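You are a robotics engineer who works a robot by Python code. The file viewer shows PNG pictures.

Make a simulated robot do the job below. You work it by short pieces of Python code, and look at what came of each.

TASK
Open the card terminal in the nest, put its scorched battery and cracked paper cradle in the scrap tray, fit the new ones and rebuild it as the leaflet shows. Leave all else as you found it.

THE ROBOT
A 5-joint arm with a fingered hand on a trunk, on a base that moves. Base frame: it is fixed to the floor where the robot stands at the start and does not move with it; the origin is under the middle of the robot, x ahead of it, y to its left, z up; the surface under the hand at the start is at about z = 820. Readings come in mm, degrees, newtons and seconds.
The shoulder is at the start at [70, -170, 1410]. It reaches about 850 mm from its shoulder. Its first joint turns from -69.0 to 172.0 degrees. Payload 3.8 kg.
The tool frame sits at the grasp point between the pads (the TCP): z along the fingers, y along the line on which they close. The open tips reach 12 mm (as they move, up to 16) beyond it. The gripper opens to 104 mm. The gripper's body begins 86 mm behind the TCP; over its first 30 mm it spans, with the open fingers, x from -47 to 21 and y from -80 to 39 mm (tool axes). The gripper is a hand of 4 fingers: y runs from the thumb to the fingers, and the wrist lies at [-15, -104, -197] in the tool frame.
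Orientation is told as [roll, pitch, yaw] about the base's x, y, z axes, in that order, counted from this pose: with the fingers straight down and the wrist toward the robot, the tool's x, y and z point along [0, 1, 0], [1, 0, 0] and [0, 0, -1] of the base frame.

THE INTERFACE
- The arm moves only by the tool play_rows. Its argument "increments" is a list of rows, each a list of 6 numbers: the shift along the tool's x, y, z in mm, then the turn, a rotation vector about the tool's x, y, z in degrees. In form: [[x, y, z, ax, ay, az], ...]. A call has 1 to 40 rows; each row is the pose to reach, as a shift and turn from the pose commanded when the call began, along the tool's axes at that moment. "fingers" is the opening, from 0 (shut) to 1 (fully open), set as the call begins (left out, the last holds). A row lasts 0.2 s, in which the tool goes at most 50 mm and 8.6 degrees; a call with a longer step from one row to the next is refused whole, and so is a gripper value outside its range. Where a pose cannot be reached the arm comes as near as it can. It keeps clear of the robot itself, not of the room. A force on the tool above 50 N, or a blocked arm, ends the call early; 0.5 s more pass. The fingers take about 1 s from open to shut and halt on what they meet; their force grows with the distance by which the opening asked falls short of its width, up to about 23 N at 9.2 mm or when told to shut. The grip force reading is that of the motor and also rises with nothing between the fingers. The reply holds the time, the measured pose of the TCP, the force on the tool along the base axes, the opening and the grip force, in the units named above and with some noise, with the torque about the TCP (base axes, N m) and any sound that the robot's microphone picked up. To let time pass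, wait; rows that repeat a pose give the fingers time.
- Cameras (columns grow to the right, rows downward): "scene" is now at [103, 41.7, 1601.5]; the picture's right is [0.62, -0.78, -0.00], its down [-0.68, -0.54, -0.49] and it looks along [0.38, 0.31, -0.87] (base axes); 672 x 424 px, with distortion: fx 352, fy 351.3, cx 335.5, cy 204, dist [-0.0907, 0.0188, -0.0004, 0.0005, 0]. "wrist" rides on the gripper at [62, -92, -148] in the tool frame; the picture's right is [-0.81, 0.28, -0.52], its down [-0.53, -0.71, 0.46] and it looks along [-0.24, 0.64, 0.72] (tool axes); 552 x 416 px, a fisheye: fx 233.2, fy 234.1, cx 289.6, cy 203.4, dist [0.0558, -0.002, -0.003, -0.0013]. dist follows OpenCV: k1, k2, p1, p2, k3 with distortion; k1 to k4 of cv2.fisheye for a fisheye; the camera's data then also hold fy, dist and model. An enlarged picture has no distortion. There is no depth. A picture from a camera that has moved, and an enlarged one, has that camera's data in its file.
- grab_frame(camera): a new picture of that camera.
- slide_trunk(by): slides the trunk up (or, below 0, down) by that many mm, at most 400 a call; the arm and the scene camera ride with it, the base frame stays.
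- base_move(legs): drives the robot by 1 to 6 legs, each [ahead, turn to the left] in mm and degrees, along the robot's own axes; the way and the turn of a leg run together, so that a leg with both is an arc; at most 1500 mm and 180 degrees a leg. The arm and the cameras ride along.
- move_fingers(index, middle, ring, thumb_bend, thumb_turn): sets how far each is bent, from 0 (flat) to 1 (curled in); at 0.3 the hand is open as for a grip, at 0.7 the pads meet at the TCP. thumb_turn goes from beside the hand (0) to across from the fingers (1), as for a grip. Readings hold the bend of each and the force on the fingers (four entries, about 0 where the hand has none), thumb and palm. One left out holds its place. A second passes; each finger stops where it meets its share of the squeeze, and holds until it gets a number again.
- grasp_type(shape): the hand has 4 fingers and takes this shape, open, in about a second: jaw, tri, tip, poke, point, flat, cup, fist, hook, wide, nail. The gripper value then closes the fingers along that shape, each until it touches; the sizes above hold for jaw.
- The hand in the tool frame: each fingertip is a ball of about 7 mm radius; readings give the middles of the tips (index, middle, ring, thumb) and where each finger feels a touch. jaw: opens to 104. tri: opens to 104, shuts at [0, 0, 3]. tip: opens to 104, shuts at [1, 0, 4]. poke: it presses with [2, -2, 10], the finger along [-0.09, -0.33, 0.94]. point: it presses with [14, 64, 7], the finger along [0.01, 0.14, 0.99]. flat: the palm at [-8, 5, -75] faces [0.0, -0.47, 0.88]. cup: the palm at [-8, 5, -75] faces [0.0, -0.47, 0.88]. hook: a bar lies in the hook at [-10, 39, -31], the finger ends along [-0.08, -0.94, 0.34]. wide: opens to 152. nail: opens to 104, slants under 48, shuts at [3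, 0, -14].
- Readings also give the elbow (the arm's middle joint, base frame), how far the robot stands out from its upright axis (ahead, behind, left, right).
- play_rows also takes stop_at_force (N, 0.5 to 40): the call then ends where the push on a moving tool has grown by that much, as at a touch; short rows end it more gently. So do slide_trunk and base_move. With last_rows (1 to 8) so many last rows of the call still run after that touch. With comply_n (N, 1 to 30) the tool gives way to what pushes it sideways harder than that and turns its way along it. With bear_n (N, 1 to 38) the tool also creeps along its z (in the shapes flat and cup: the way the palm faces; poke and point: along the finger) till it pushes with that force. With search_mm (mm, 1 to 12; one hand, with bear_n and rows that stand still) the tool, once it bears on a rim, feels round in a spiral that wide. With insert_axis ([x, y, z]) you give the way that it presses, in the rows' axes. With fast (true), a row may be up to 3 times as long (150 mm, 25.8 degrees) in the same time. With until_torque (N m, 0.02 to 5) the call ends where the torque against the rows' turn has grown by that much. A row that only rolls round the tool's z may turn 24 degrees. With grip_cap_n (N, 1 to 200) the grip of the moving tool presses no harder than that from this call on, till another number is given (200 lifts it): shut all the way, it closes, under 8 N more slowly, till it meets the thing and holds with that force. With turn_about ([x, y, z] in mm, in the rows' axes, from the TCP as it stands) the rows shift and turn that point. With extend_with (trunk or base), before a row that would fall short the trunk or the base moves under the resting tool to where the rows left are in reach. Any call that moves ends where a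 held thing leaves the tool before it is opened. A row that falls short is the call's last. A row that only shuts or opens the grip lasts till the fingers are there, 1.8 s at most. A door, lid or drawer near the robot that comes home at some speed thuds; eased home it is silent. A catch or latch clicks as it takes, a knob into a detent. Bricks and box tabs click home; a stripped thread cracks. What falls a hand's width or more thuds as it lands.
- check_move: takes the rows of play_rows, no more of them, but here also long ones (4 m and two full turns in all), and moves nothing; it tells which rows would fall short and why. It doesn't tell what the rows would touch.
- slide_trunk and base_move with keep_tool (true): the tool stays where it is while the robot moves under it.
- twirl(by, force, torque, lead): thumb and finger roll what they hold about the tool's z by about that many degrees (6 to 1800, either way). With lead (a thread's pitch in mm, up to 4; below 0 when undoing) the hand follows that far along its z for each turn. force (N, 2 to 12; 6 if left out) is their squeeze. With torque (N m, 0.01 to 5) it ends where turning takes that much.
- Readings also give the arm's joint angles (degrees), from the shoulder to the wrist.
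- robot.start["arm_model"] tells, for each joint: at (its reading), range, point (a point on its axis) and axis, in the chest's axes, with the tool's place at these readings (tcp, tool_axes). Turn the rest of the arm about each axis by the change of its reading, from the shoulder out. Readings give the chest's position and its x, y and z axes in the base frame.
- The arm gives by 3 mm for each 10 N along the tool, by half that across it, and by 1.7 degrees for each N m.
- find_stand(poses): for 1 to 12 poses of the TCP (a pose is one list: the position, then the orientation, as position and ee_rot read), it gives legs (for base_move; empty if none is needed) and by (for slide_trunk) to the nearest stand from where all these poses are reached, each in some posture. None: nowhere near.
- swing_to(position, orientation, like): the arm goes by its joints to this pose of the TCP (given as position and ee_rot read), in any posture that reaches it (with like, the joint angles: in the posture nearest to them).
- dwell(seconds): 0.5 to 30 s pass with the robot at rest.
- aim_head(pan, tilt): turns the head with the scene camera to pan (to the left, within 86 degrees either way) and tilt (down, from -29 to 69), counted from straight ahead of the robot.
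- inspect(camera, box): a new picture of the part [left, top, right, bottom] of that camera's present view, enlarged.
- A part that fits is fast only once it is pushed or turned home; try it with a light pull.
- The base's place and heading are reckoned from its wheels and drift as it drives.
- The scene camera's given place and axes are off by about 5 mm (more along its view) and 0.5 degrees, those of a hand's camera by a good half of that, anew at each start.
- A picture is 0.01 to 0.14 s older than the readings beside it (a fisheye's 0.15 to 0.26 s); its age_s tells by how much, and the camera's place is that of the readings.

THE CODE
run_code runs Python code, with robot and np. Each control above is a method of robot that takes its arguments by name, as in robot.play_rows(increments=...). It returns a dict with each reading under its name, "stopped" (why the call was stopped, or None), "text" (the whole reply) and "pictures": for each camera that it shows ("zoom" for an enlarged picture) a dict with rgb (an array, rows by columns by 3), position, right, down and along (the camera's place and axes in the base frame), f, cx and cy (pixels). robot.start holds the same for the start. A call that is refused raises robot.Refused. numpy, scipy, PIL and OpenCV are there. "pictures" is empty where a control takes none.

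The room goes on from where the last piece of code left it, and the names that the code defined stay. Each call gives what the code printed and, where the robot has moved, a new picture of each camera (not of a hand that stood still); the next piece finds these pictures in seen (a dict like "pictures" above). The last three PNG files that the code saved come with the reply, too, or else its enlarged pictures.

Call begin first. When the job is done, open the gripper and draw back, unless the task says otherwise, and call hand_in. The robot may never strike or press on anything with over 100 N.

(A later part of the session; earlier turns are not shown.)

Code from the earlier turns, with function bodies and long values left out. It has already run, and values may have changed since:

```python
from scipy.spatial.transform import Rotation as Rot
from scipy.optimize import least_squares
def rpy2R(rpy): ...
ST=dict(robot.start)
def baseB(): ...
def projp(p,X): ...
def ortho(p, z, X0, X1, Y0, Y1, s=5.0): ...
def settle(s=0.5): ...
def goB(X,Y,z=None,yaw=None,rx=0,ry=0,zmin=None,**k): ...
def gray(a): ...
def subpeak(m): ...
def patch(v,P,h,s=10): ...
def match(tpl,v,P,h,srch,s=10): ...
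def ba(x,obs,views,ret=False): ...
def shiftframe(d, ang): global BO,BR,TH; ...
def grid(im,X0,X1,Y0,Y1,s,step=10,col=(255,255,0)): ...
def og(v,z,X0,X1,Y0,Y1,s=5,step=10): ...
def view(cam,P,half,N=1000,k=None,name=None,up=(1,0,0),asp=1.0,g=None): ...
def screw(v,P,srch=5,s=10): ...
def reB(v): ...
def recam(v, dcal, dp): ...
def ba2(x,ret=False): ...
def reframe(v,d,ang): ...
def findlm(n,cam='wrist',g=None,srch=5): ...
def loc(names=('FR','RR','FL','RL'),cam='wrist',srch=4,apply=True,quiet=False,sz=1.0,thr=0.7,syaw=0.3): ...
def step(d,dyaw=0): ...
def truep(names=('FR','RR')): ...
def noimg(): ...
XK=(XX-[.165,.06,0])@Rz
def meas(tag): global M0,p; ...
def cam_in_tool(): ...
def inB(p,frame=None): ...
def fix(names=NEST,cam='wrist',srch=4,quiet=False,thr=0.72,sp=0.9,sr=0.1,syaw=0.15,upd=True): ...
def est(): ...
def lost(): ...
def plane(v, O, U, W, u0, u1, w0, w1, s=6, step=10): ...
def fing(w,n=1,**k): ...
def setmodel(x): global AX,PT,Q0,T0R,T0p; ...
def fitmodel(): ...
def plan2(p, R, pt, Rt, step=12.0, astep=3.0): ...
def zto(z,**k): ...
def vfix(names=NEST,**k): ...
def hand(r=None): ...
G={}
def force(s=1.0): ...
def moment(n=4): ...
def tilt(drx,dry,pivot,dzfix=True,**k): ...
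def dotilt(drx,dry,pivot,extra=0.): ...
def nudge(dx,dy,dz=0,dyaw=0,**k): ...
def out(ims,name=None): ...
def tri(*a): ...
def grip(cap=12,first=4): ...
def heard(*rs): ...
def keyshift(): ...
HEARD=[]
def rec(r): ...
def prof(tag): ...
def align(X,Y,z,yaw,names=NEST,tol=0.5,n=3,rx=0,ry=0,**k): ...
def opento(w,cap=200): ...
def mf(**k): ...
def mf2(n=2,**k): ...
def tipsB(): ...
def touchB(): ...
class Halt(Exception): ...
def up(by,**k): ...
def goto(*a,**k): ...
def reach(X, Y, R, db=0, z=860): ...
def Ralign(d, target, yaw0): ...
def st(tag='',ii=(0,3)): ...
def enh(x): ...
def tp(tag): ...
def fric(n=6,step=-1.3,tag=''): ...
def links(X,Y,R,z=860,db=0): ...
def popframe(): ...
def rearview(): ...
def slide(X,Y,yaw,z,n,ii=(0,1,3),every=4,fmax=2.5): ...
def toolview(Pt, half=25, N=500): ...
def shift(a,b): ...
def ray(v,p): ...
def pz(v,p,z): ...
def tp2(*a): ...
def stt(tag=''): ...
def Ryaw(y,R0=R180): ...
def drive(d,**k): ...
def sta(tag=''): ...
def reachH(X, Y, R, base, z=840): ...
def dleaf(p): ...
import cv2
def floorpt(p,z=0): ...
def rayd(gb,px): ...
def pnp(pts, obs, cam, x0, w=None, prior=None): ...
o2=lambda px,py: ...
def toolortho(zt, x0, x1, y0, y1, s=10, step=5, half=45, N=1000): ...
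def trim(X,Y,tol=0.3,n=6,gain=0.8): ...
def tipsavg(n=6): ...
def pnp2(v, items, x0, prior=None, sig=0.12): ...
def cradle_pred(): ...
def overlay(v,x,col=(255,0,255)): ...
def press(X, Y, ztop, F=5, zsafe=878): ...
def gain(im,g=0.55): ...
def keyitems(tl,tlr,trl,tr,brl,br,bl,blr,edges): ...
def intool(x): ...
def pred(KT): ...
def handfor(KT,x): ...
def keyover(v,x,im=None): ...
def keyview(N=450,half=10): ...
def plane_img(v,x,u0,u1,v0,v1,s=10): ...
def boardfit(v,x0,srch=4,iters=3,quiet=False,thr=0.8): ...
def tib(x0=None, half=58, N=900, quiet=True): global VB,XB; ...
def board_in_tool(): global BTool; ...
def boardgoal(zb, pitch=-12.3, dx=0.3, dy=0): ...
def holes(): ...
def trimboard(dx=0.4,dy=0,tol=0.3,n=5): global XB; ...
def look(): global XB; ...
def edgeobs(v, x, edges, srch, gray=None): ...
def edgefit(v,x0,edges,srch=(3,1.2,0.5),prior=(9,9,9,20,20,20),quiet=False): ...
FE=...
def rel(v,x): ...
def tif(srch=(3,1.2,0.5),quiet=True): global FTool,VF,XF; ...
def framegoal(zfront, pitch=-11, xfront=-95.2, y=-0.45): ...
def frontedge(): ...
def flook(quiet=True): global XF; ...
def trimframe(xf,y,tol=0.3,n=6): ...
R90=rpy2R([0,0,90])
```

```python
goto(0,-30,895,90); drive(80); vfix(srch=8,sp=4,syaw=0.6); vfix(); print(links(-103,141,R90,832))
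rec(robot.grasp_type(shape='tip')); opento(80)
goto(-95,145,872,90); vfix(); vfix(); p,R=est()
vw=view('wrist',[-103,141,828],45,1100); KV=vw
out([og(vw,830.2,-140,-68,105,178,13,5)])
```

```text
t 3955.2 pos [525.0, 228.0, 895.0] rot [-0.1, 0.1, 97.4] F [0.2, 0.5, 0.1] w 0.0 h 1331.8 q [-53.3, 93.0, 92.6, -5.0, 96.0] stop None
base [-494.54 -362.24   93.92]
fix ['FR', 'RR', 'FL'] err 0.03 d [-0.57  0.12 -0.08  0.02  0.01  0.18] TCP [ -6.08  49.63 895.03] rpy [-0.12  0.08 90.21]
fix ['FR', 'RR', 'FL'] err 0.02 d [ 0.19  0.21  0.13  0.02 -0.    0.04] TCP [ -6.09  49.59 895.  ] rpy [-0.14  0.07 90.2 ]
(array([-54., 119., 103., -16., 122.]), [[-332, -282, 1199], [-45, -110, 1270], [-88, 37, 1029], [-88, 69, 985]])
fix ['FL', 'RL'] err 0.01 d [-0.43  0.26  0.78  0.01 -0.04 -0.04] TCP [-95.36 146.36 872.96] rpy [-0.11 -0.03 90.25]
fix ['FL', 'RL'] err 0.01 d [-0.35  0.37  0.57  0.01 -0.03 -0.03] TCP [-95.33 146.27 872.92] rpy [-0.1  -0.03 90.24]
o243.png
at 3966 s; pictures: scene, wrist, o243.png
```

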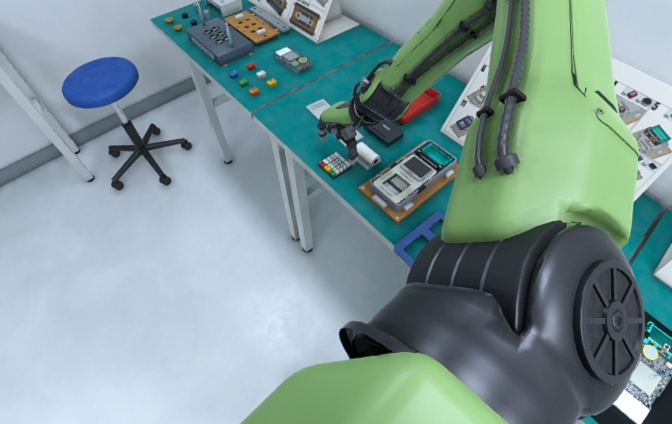

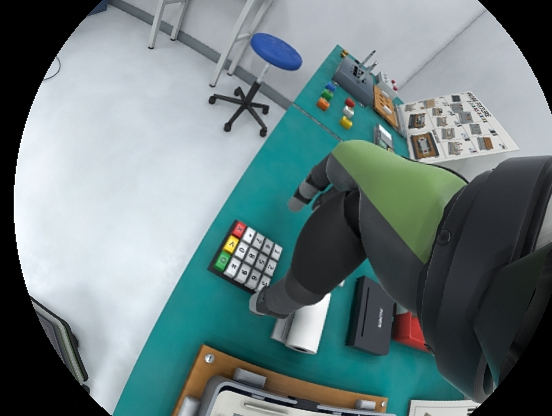

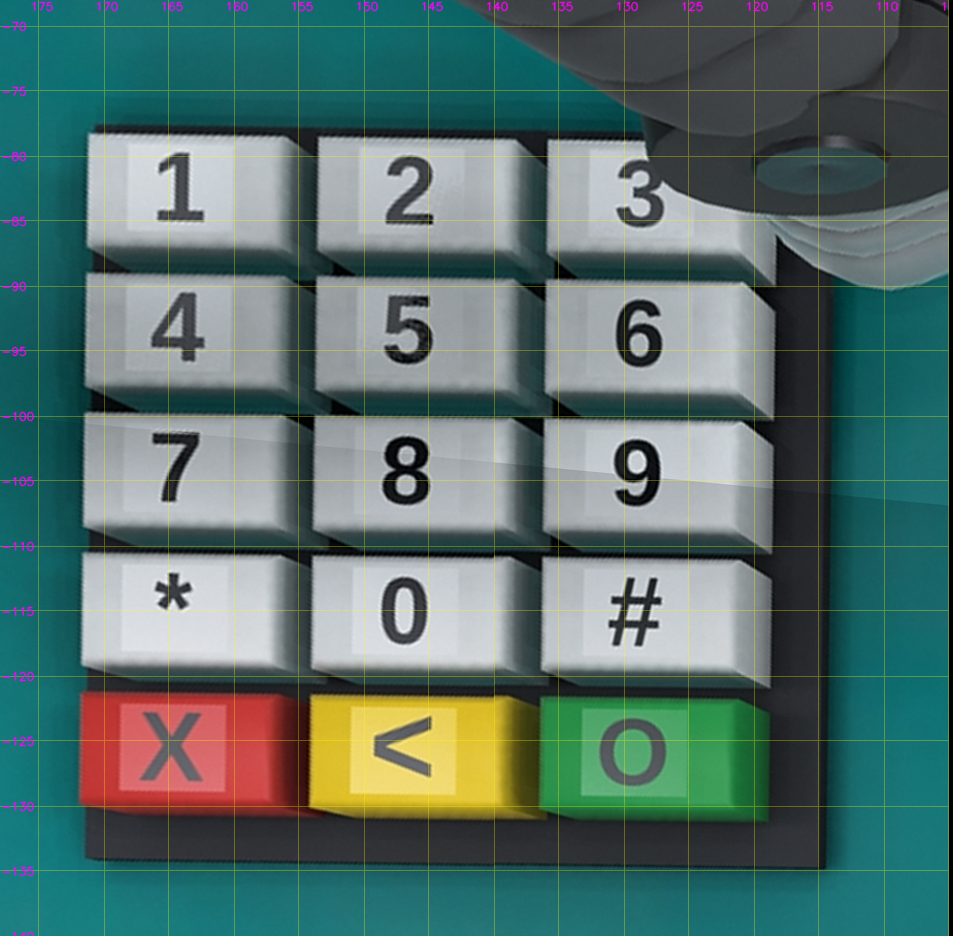

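```python
def tplfit(v,x0,TPL,box,pts,srch=3,iters=3,quiet=False,thr=0.8,h=34):
    x=np.array(x0,float); s=10; Tg=cv2.cvtColor(TPL,cv2.COLOR_RGB2GRAY).astype(np.float32)
    for itn in range(iters):
        I=cv2.cvtColor(plane_img(v,x,*box),cv2.COLOR_RGB2GRAY).astype(np.float32); Rm=Rot.from_euler('xyz',x[3:],degrees=True).as_matrix(); M=[];O=[]
        sr=int((srch if itn==0 else 1.5)*s)
        for (u,w) in pts:
            i,j=int(round((box[1]-u)*s)),int(round((box[3]-w)*s))
            m=cv2.matchTemplate(I[i-h-sr:i+h+sr,j-h-sr:j+h+sr],Tg[i-h:i+h,j-h:j+h],cv2.TM_CCOEFF_NORMED); _,sc,_,(b,a)=cv2.minMaxLoc(m)
            if sc<(thr-0.1 if itn==0 else thr) or a in (0,2*sr) or b in (0,2*sr): continue
            da=(m[a+1,b]-m[a-1,b])/(2*(2*m[a,b]-m[a+1,b]-m[a-1,b])); db=(m[a,b+1]-m[a,b-1])/(2*(2*m[a,b]-m[a,b+1]-m[a,b-1]))
            M.append((u,w,0)); O.append(x[:3]+Rm@np.array([u-(a+da-sr)/s,w-(b+db-sr)/s,0]))
        if len(M)<4: print('tplfit: too few',len(M)); return None
        M=np.array(M,float); cam=np.array(v['position']); D=np.array(O)-cam; D/=np.linalg.norm(D,axis=1)[:,None]
        def res(y):
            P=y[:3]+Rot.from_euler('xyz',y[3:],degrees=True).apply(M)-cam; return (P-(P*D).sum(1)[:,None]*D).ravel()/0.05
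        r=least_squares(res,x,loss='soft_l1',f_scale=2); x=r.x
    if not quiet: print('fit',x.round(2),'n',len(M),'rms %.3f'%(np.sqrt((r.fun**2).sum()/len(M))*.05))
    return x
K0=np.array([-104.4,146.5,830.2,0,0,-0.75]); KBOX=(-34,34,-34,34); KTPL=plane_img(KV,K0,*KBOX)
KP=[(u,w) for u in (-21.6,-10.8,0,10.8,21.6) for w in (-17.7,0,17.7) if not(u>20 and w<0)]
def tik(srch=4,quiet=True):
    global XK,VK,KTool
    VK=view('wrist',XK[:3],42,900); x=tplfit(VK,XK,KTPL,KBOX,KP,srch,quiet=quiet)
    if x is None: return None,None
    XK=x; t,e=rel(VK,XK); Rtb=rpy2R(e); KTool=(-Rtb.T@t,Rtb.T); return t,e
XK=K0.copy(); opento(60); goto(-104.2,145.8,846,89.25,0,-1.0); vfix()
for i in range(6):
    t,e=tik(quiet=False); print(t.round(2),e); d=np.array([0.2,-0.6])-t[:2]
    if abs(d[0])<0.6 and abs(d[1])<0.5: break
    nudge(d[0]*0.75,d[1]*0.75); settle()
up(5-t[2],stop_at_force=2); r=up(-6,stop_at_force=1.5); stt('down'); t,e=tik(quiet=False); print(t.round(2),e); out([VK['rgb']])
```

```text
fix ['FL'] err 0.01 d [-0.92 -0.74 -0.31 -0.02  0.03 -0.02] TCP [-104.01  145.14  846.27] rpy [ 0.39 -0.9  89.22]
fit [-104.43  146.66  830.52    0.04    0.01   -0.78] n 10 rms 0.020
[ 0.44 -1.5  15.74] [ 0.39 -0.86 90.  ]
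fit [-104.43  146.85  829.92    0.05   -0.05   -0.85] n 10 rms 0.027
[-0.08 -0.85 16.44] [ 0.46 -0.92 90.04]
t 3973.3 pos [418.3, 313.8, 831.4] rot [0.4, -0.8, 96.4] F [-0.5, 0.7, 2.2] w 59.1 h 1191.4 q [-53.8, 119.2, 103.2, -16.2, 123.3] stop the force on the tool changed by as much as was asked; the commanded pose is now the measured one
down w 59.1 tcp [-104.2  145.8  831.2] F [-0.24 -0.18  3.01] ff [0.0, 2.6] tips [[-104.4, 182.7, 828.2], [-104.6, 108.3, 827.1]] touch [None, None, None, [-109.5, 103.0, 819.2]]
fit [-104.2   146.41  832.23    0.18   -0.48   -0.98] n 8 rms 0.041
[-0.19  0.29  2.46] [ 0.8  -0.76 90.26]
o244.png
at 3974 s; pictures: scene, wrist, o244.png
```

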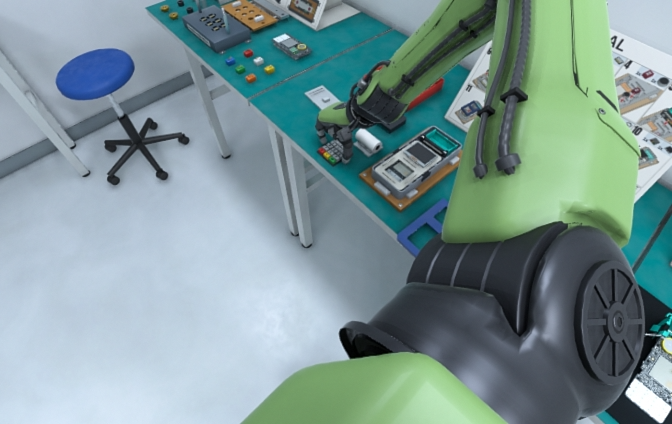

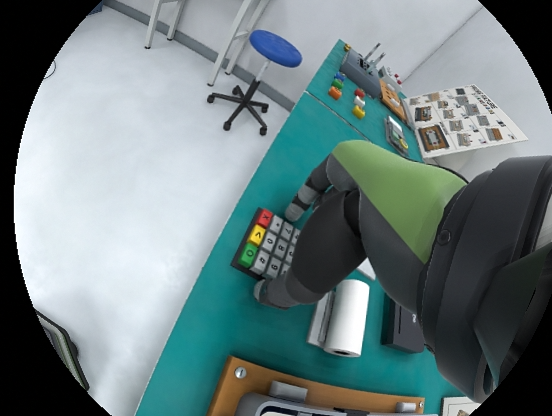

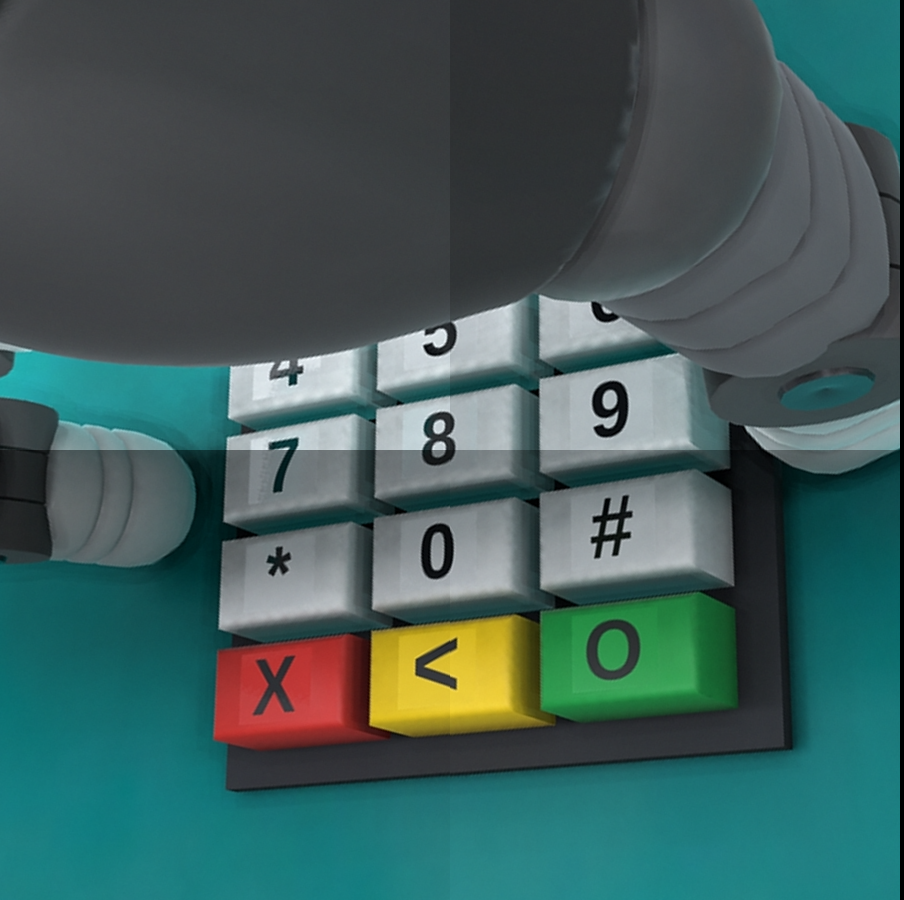

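```python
up(0.9); grip(5,3); t,e=tik(); print(t.round(2),e)
for i in range(2):
    up(3,stop_at_force=3); f=force(0.6); XK[2]+=3; t,e=tik(quiet=False); print(t.round(2),e,'F',f,ST['finger forces'],ST['width'])
print(ST['fingertips'],ST.get('touch')); out([VK['rgb']])
```

```text
w 45.6 ff 4.7 [4.9, 0.1, 0.1, 0.0, 4.7, 0.0] tips [[0.2, 26.9, 3.8], [-9.0, -2.3, -56.8], [-24.8, -4.8, -63.9], [0.5, -33.4, 3.1]] F [-0.2, 0.2, 0.5] M [-0.04, 0.0, 0.0]
touch [[0.1, 22.6, 3.7], None, None, [0.5, -28.0, 3.7]] F [0.36 0.2  0.11]
[-0.47  1.23  2.75] [ 0.68 -0.7  90.13]
fit [-104.55  145.64  835.42    0.68   -0.18   -1.03] n 8 rms 0.029
[-0.35  1.3   2.78] [ 0.58 -0.62 90.37] F [ 0.3   0.13 -0.55] [4.9, 0.0, 0.0, 0.1, 5.0, 0.0] 45.6
fit [-103.92  143.89  837.21    0.13   -0.61    0.31] n 8 rms 0.025
[-0.95  1.54  2.74] [ 1.   -0.82 88.99] F [ 0.22 -0.05 -0.52] [4.7, 0.0, 0.0, 0.1, 4.7, 0.0] 45.3
[[0.2, 26.9, 3.8], [-9.0, -2.3, -56.8], [-24.8, -4.8, -63.9], [-0.7, -34.4, 2.6]] [[0.3, 22.7, 4.2], None, None, [-1.1, -28.3, 3.8]]
o245.png
at 3982 s; pictures: scene, wrist, o245.png
```

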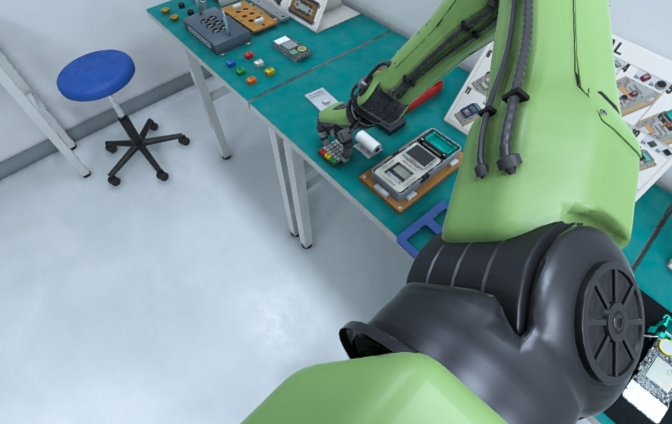

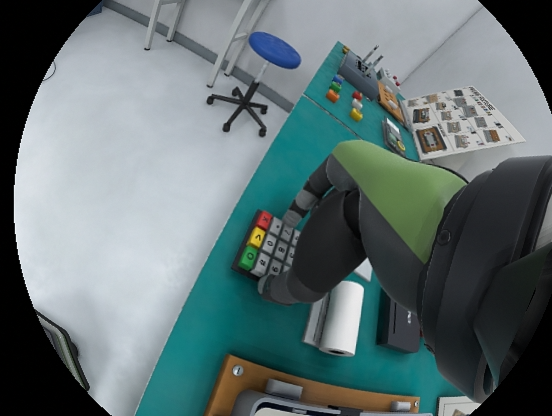

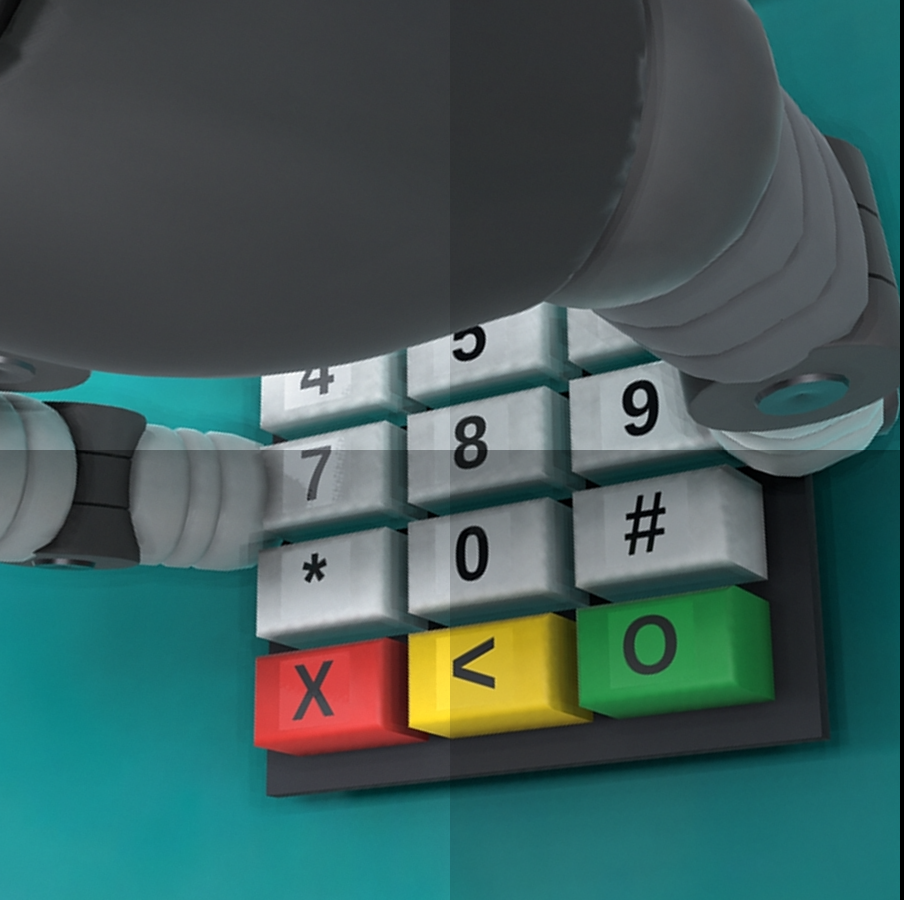

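```python
zto(888); goto(-58,62,888,90,step=8); vfix(); vfix()
XF=np.array([-58.6,-0.4,856.4,0,0,0.]); VF=view('wrist',XF[:3],50,1000); XFs=edgefit(VF,XF,FE,prior=(9,9,0.3,0.05,0.05,9)); 
XK=pred(KTool); t,e=tik(quiet=False); print(t.round(2),e); out([VF['rgb']])
```

```text
fix ['FR', 'FL'] err 0.01 d [ 0.72 -0.95  0.18 -0.04 -0.03 -0.05] TCP [-60.16  61.73 889.69] rpy [-0.03 -0.03 89.82]
fix ['FR', 'FL'] err 0.01 d [ 0.69 -0.87  0.17 -0.03 -0.03 -0.08] TCP [-60.17  61.59 889.63] rpy [-0.04 -0.02 89.79]
edgefit [-58.36  -0.65 857.31  -0.03  -0.8    0.06] inliers 62/74 med 0.025
fit [-59.56  60.27 886.86  -0.77  -0.52   0.1 ] n 9 rms 0.029
[-0.58  1.29  2.8 ] [ 0.49 -0.79 89.69]
o246.png
at 3988 s; pictures: scene, wrist, o246.png
```

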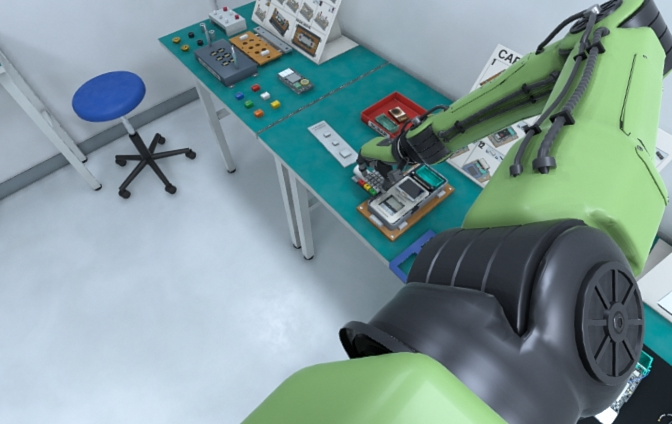

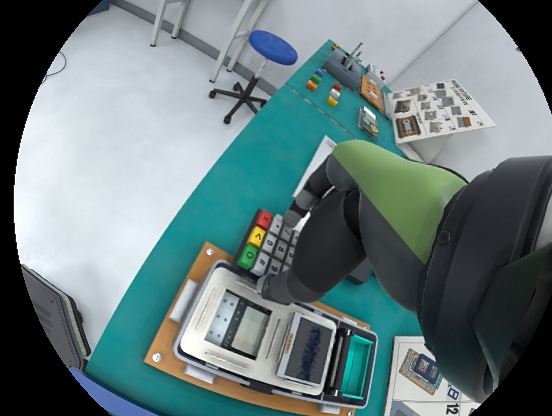

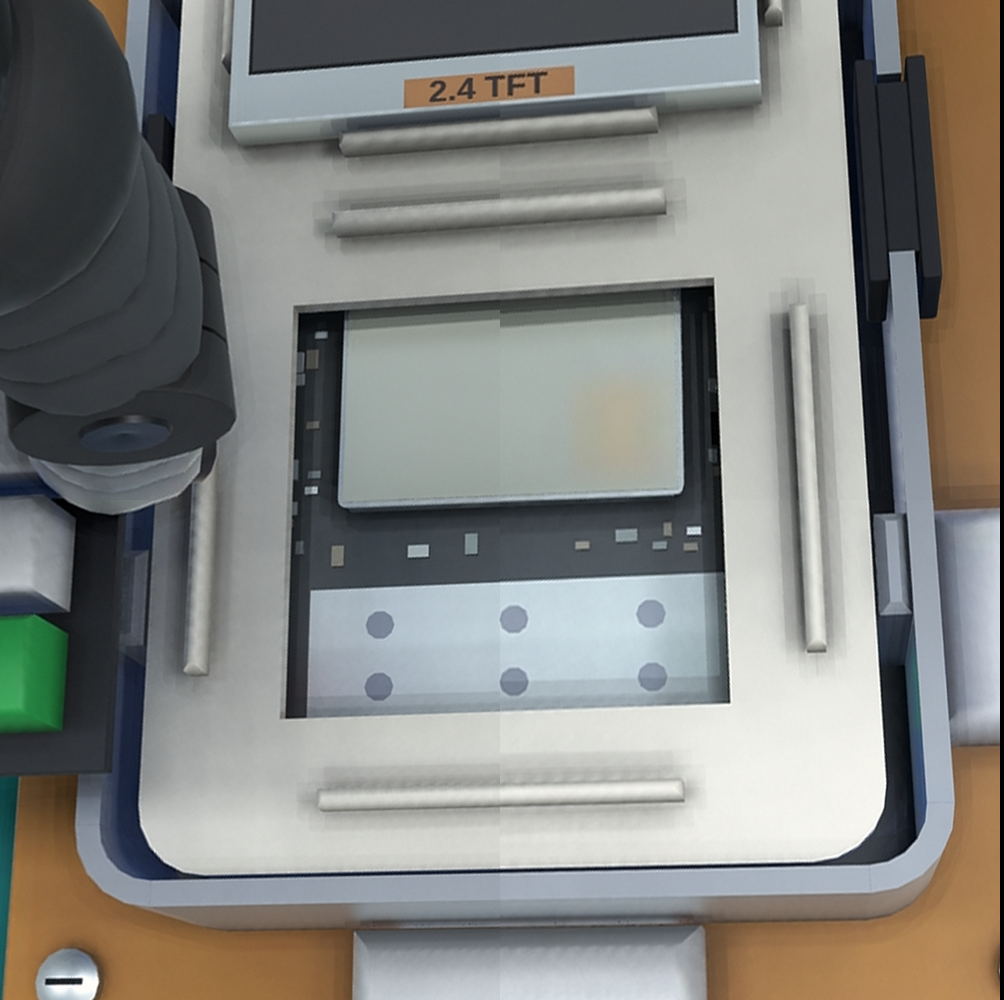

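```python
def klook(quiet=True):
    global XK
    vfix(quiet=True); XK=pred(KTool); t,e=tik(3)
    if not quiet: print('keypad',XK.round(2),'tcp',est()[0].round(1),'rel',t.round(2),e,'F',force(0.5))
def trimk(X,Y,tol=0.3,n=6):
    for i in range(n):
        klook(); d=np.array([X,Y])-XK[:2]; da=0.05-XK[5]
        if np.abs(d).max()<tol and abs(da)<0.3: break
        nudge(d[0]*0.75,d[1]*0.75,0,da if abs(da)>0.25 else 0)
    klook(False)
T,e=handfor(KTool,[-58.2,-0.65,867,0,0,0.05]); print(T,e)
goto(T[0],T[1],T[2]+10,e[2],e[0],e[1],step=8); klook(False); up(871.3-XK[2],stop_at_force=1.5); trimk(-58.2,-0.65)
vw=view('wrist',[-75,-15,859],30,1000); zb=XK[2]-10.6
out([gain(og(vw,zb,-94,-60,-36,0,16,2),0.8),og(vw,858.9,-94,-60,-36,0,16,2)])
```

```text
[-58.78   0.63 869.8 ] [ 0.49 -0.79 89.74]
keypad [-57.36  -1.42 875.59   0.48   0.3   -0.11] tcp [-57.9  -0.1 878.7] rel [-0.57  1.39  3.1 ] [ 0.47 -0.28 89.91] F [-0.19  0.24 -0.33]
keypad [-58.39  -0.36 872.08   0.81   0.12  -0.03] tcp [-58.9   1.  875.1] rel [-0.53  1.41  3.04] [ 0.37 -0.27 89.84] F [ 0.17 -0.08  0.13]
o247.png
at 4000 s; pictures: scene, wrist, o247.png
```

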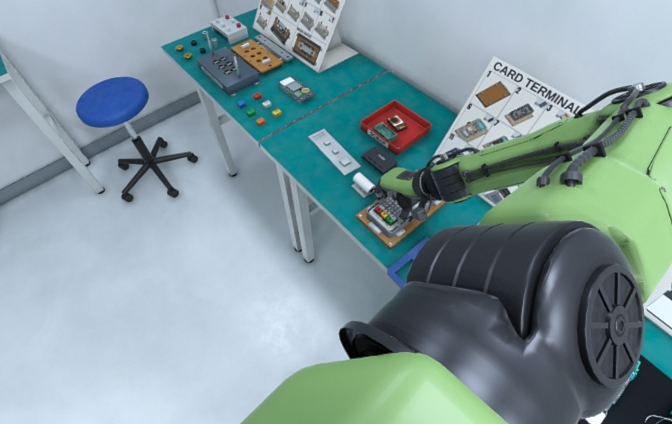

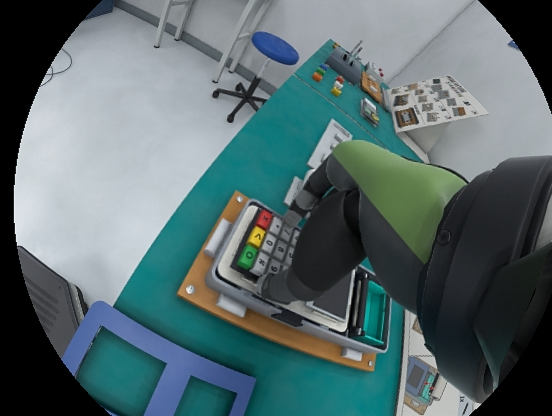

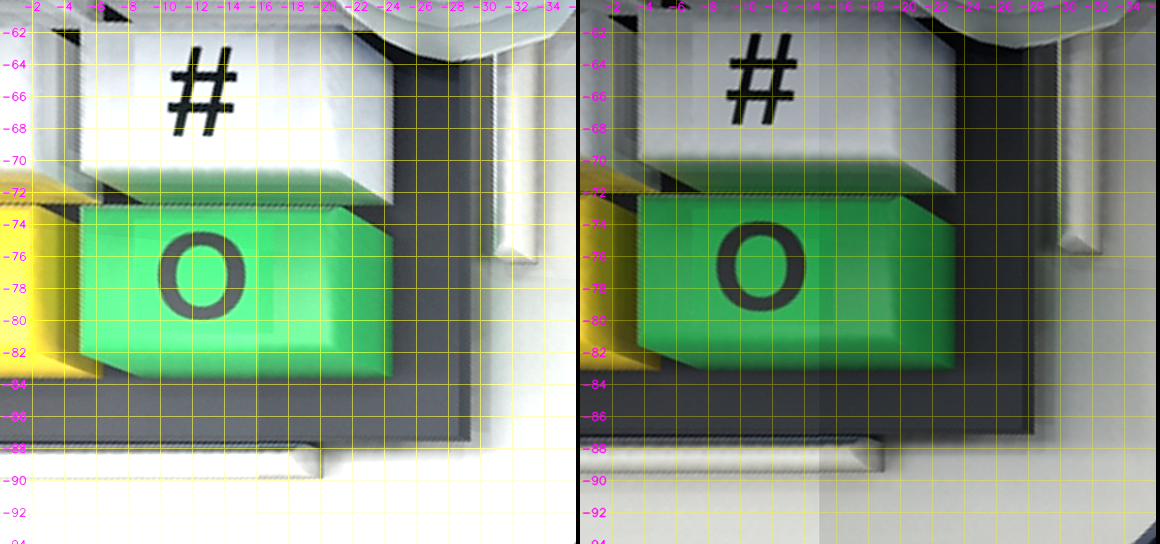

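```python
trimk(-57.95,-0.5,tol=0.25)
for i in range(5):
    r=up(-1.2,stop_at_force=1.5); klook(False); f=force(0.6)
    if r['stopped'] or f[2]>0.5: break
print(ST['finger forces'],touchB())
vw=view('wrist',[-72,-8,861],36,1000); out([gain(vw['rgb'],0.9)])
```

```text
keypad [-58.07  -0.45 871.88   0.82   0.14  -0.03] tcp [-58.6   0.9 874.9] rel [-0.53  1.41  3.04] [ 0.37 -0.27 89.85] F [ 0.04 -0.07 -0.71]
keypad [-57.63  -0.48 870.55   0.93   0.08  -0.01] tcp [-58.2   0.9 873.7] rel [-0.55  1.38  3.1 ] [ 0.35 -0.23 89.83] F [-0.19  0.04 -0.34]
keypad [-57.4   -0.47 869.34   0.9    0.08  -0.02] tcp [-57.9   0.9 872.5] rel [-0.55  1.38  3.1 ] [ 0.36 -0.23 89.83] F [-0.28  0.27 -0.33]
keypad [-57.06  -0.42 868.13   0.84   0.1   -0.02] tcp [-57.6   0.9 871.3] rel [-0.55  1.37  3.11] [ 0.35 -0.23 89.83] F [-0.03 -0.11 -0.3 ]
t 4010.6 pos [480.3, 175.4, 870.4] rot [0.5, -1.1, 97.0] F [0.1, 0.2, 0.5] w 44.9 h 1340.8 q [-51.7, 80.5, 102.8, -15.1, 84.1] stop the force on the tool changed by as much as was asked; the commanded pose is now the measured one
keypad [-57.49  -0.04 867.23   0.69   0.77   0.12] tcp [-58.2   1.1 870.3] rel [-0.73  1.15  3.09] [-0.35 -0.35 89.69] F [0.48 0.4  0.21]
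[5.5, 0.0, 0.0, 0.1, 5.1, 0.0] [array([-58.2,  24.6, 867.1]), None, None, array([-58.4, -26.8, 866.1])]
o248.png
at 4012 s; pictures: scene, wrist, o248.png
```

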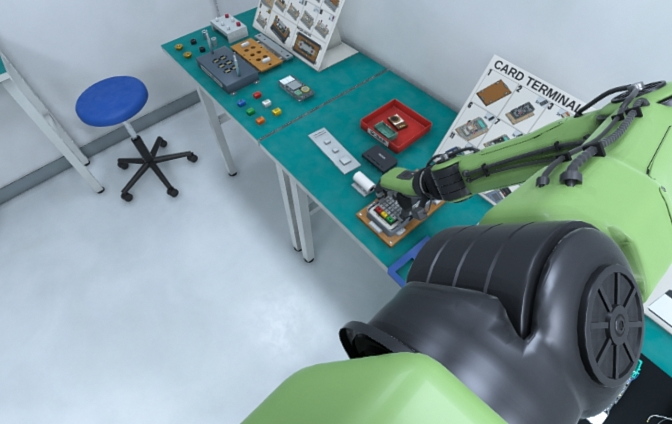

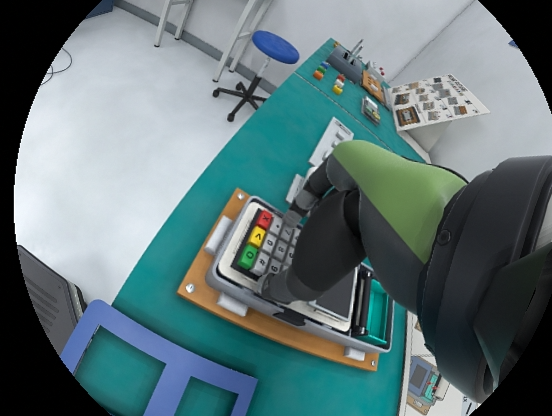

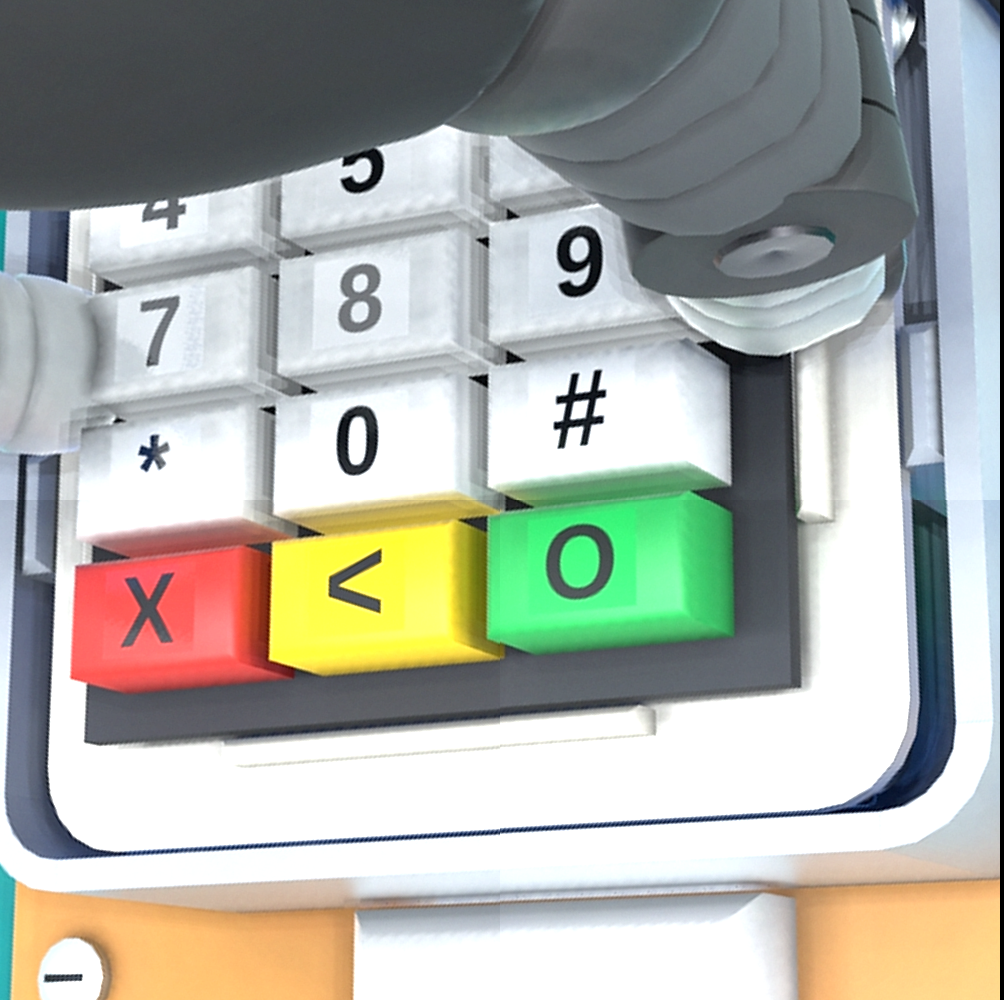

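```python
n=len(HEARD); up(0.4); opento(56); stt('open'); up(8,stop_at_force=2); up(14); opento(80); goto(-30,25,895,90); vfix(); vfix()
XK=np.array([-57.8,-0.4,867,0,0,0.]); tik(quiet=False); print(HEARD[n:])
vw=view('wrist',[-58,0,860],46,1100); out([og(vw,858.9,-100,-20,-42,42,12,5)])
```

```text
open w 57.0 tcp [-58.2   1.1 870.7] F [-0.01  0.06  0.25] ff [0.0, 0.1] tips [[-58.6, 35.7, 867.2], [-58.2, -36.0, 867.1]] touch []
fix ['FR', 'RR', 'FL'] err 0.03 d [-0.37  1.03 -0.75  0.01 -0.    0.03] TCP [-29.31  24.5  895.45] rpy [ 0.24 -0.16 89.81]
fix ['FR', 'RR', 'FL'] err 0.02 d [-0.26  0.98 -0.64  0.02  0.    0.03] TCP [-29.4   24.47 895.46] rpy [ 0.25 -0.17 89.8 ]
fit [-57.83  -0.18 864.84   0.06  -0.31   0.29] n 13 rms 0.042
[]
o249.png
at 4022 s; pictures: scene, wrist, o249.png
```

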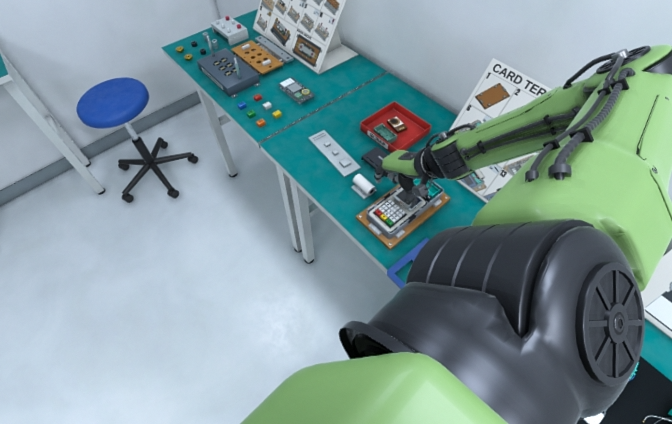

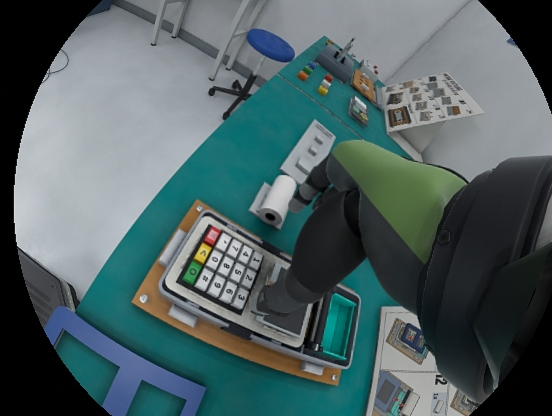

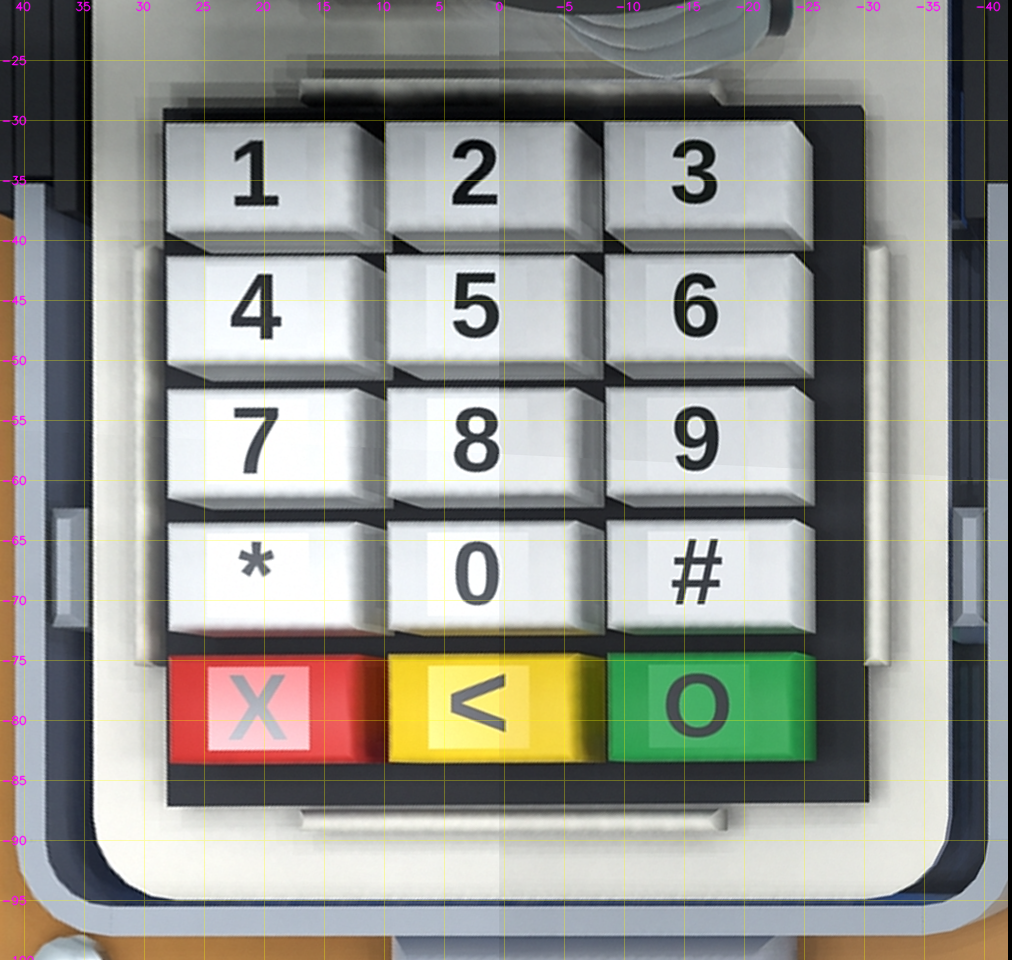

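```python
rec(robot.grasp_type(shape='tri')); opento(100); print(reach(-96,-135,R90,0,880),reach(-80,-100,R90,0,890))
goto(-60,-95,885,90); vfix(); vfix()
vw=view('wrist',[-100,-135,830],85,1400,k=4); TV=vw
out([og(vw,831.6,-172,-20,-185,-85,8,5)])
```

```text
(array([-51.,  48.,  97., -10.,  52.]), 1463, True) (array([-52.,  57., 100., -13.,  60.]), 1443, True)
fix ['FR', 'RR', 'FL'] err 0.01 d [ 0.37 -0.29 -0.92 -0.04  0.02 -0.02] TCP [-60.08 -94.79 885.76] rpy [-0.08  0.03 90.31]
fix ['FR', 'RR', 'FL'] err 0.01 d [ 0.32 -0.08 -0.97 -0.03  0.02 -0.01] TCP [-60.05 -94.74 885.77] rpy [-0.08  0.03 90.32]
o250.png
at 4030 s; pictures: scene, wrist, o250.png
```

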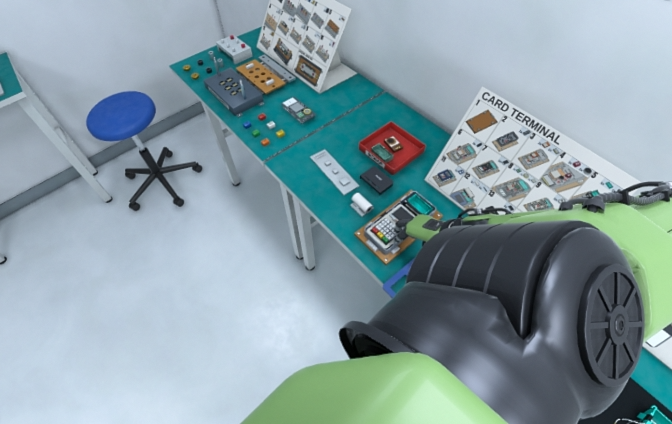

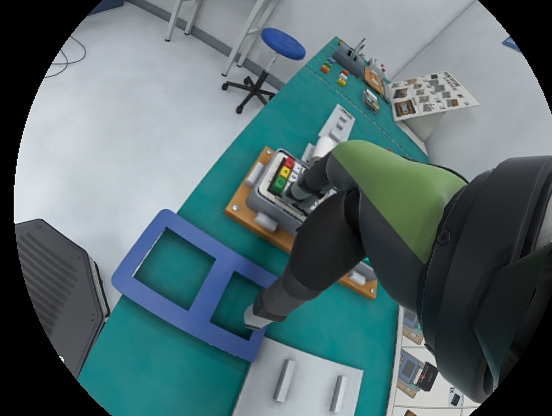

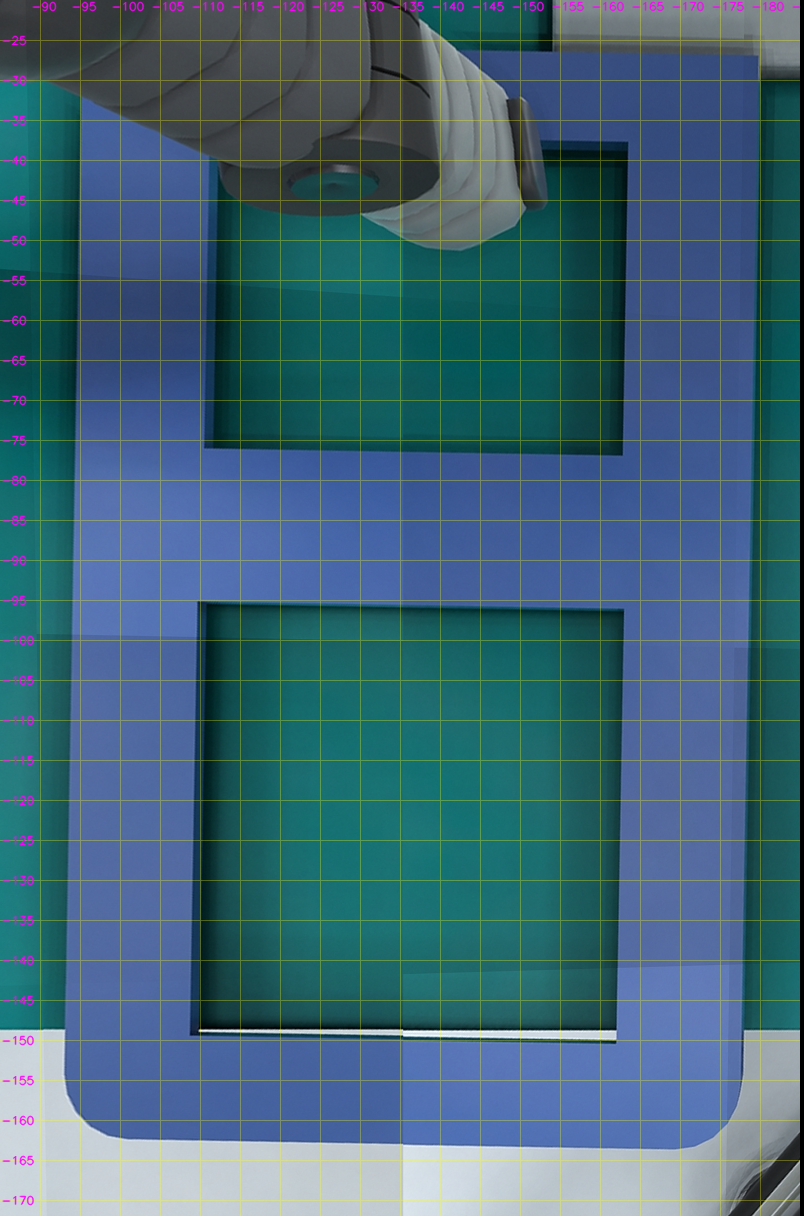

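```python
TE=[([27.15,-23,0],[27.15,23,0],[-1,0,0],1),([-27.15,-23,0],[-27.15,23,0],[1,0,0],1),([-24,26.6,0],[24,26.6,0],[0,-1,0],1),([-24,-26.6,0],[24,-26.6,0],[0,1,0],1),
    ([-40.25,-32,0],[-40.25,32,0],[-1,0,0],0),([-30,42.1,0],[15,42.1,0],[0,1,0],0)]
def blue(v): 
    im=v['rgb'].astype(float); return np.clip(im[...,2]-im[...,1],-20,80)*2+0.3*im[...,2]
def edgefit(v,x0,edges,srch=(3,1.2,0.5),prior=(9,9,9,20,20,20),quiet=False,gray=None):
    x=np.array(x0,float); cam=np.array(v['position'])
    for sr in srch:
        ob=edgeobs(v,x,edges,sr,gray); Rm=Rot.from_euler('xyz',x[3:],degrees=True).as_matrix()
        M=np.array([o[1] for o in ob]); N=np.array([edges[o[0]][2] for o in ob],float); Dd=np.array([np.subtract(edges[o[0]][1],edges[o[0]][0]) for o in ob],float); Dd/=np.linalg.norm(Dd,axis=1)[:,None]
        D=x[:3]+(M+N*np.array([o[2] for o in ob])[:,None])@Rm.T-cam; D/=np.linalg.norm(D,axis=1)[:,None]
        def res(y):
            Q=Rot.from_euler('xyz',y[3:],degrees=True).as_matrix(); nn=np.cross(D,Dd@Q.T); nn/=np.linalg.norm(nn,axis=1)[:,None]
            return np.r_[((y[:3]+M@Q.T-cam)*nn).sum(1)/0.05,(y-np.array(x0))/np.array(prior)]
        r=least_squares(res,x,loss='cauchy',f_scale=2+sr*2); x=r.x
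    e=np.abs(r.fun[:-6])*.05
    if not quiet: print('edgefit',x.round(2),'inliers %d/%d'%((e<0.15).sum(),len(e)),'med %.3f'%np.median(e))
    return x
TE=[(a,b,n,1) for a,b,n,s in TE]
T0=edgefit(TV,[-122.75,-135.85,831.6,0,0,-1.05],TE,prior=(9,9,0.001,0.001,0.001,9),gray=blue(TV))
T0=np.r_[T0[:2],831.6,0,0,T0[5]]; ob=edgeobs(TV,T0,TE,0.8,blue(TV)); off=[]
for k in range(len(TE)): off.append(np.median([o[2] for o in ob if o[0]==k])); print(k,np.round([off[-1],np.std([o[2] for o in ob if o[0]==k])],2))
TE=[(list(np.array(a)+o*np.array(n)),list(np.array(b)+o*np.array(n)),n,s) for (a,b,n,s),o in zip(TE,off)]
def tit(srch=(3,1.2,0.5),quiet=True):
    global XT,VT,TTool
    VT=view('wrist',XT[:3]+Rot.from_euler('xyz',XT[3:],degrees=True).apply([-5,0,0]),52,1000); XT=edgefit(VT,XT,TE,srch,quiet=quiet,gray=blue(VT))
    t,e=rel(VT,XT); Rtb=rpy2R(e); TTool=(-Rtb.T@t,Rtb.T); return t,e
XT=T0.copy(); opento(94); goto(-94.8,-137,852,88.95,0,-0.6); vfix()
for i in range(6):
    t,e=tit(quiet=False); print(t.round(2),e); d=np.array([28,-0.7])-t[:2]
    if abs(d[0])<0.8 and abs(d[1])<0.5: break
    nudge(d[0]*0.75,d[1]*0.75); settle()
print(ST['fingertips']); out([VT['rgb']])
```

```text
edgefit [-122.79 -135.82  831.6     0.     -0.     -1.12] inliers 98/98 med 0.055
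0 [0.04 0.03]
1 [-0.02  0.03]
2 [-0.02  0.03]
3 [-0.1   0.03]
4 [-0.06  0.04]
5 [0.11 0.05]
fix ['FR'] err 0.01 d [ 0.97 -0.07  0.21  0.01 -0.04 -0.08] TCP [ -94.48 -137.24  851.3 ] rpy [-0.35 -0.46 88.67]
edgefit [-122.83 -134.35  829.39    1.23    0.37   -0.86] inliers 95/98 med 0.044
[28.24 -1.99 22.13] [-0.73  0.76 89.53]
edgefit [-123.28 -133.23  830.53    1.4     0.28   -0.79] inliers 82/98 med 0.060
[27.31 -0.89 22.35] [-0.71  0.72 89.56]
[[9.1, 50.7, 5.0], [-9.1, 55.0, 3.5], [-25.2, -7.4, -55.0], [-0.4, -54.7, 3.0]]
o251.png
at 4036 s; pictures: scene, wrist, o251.png
```

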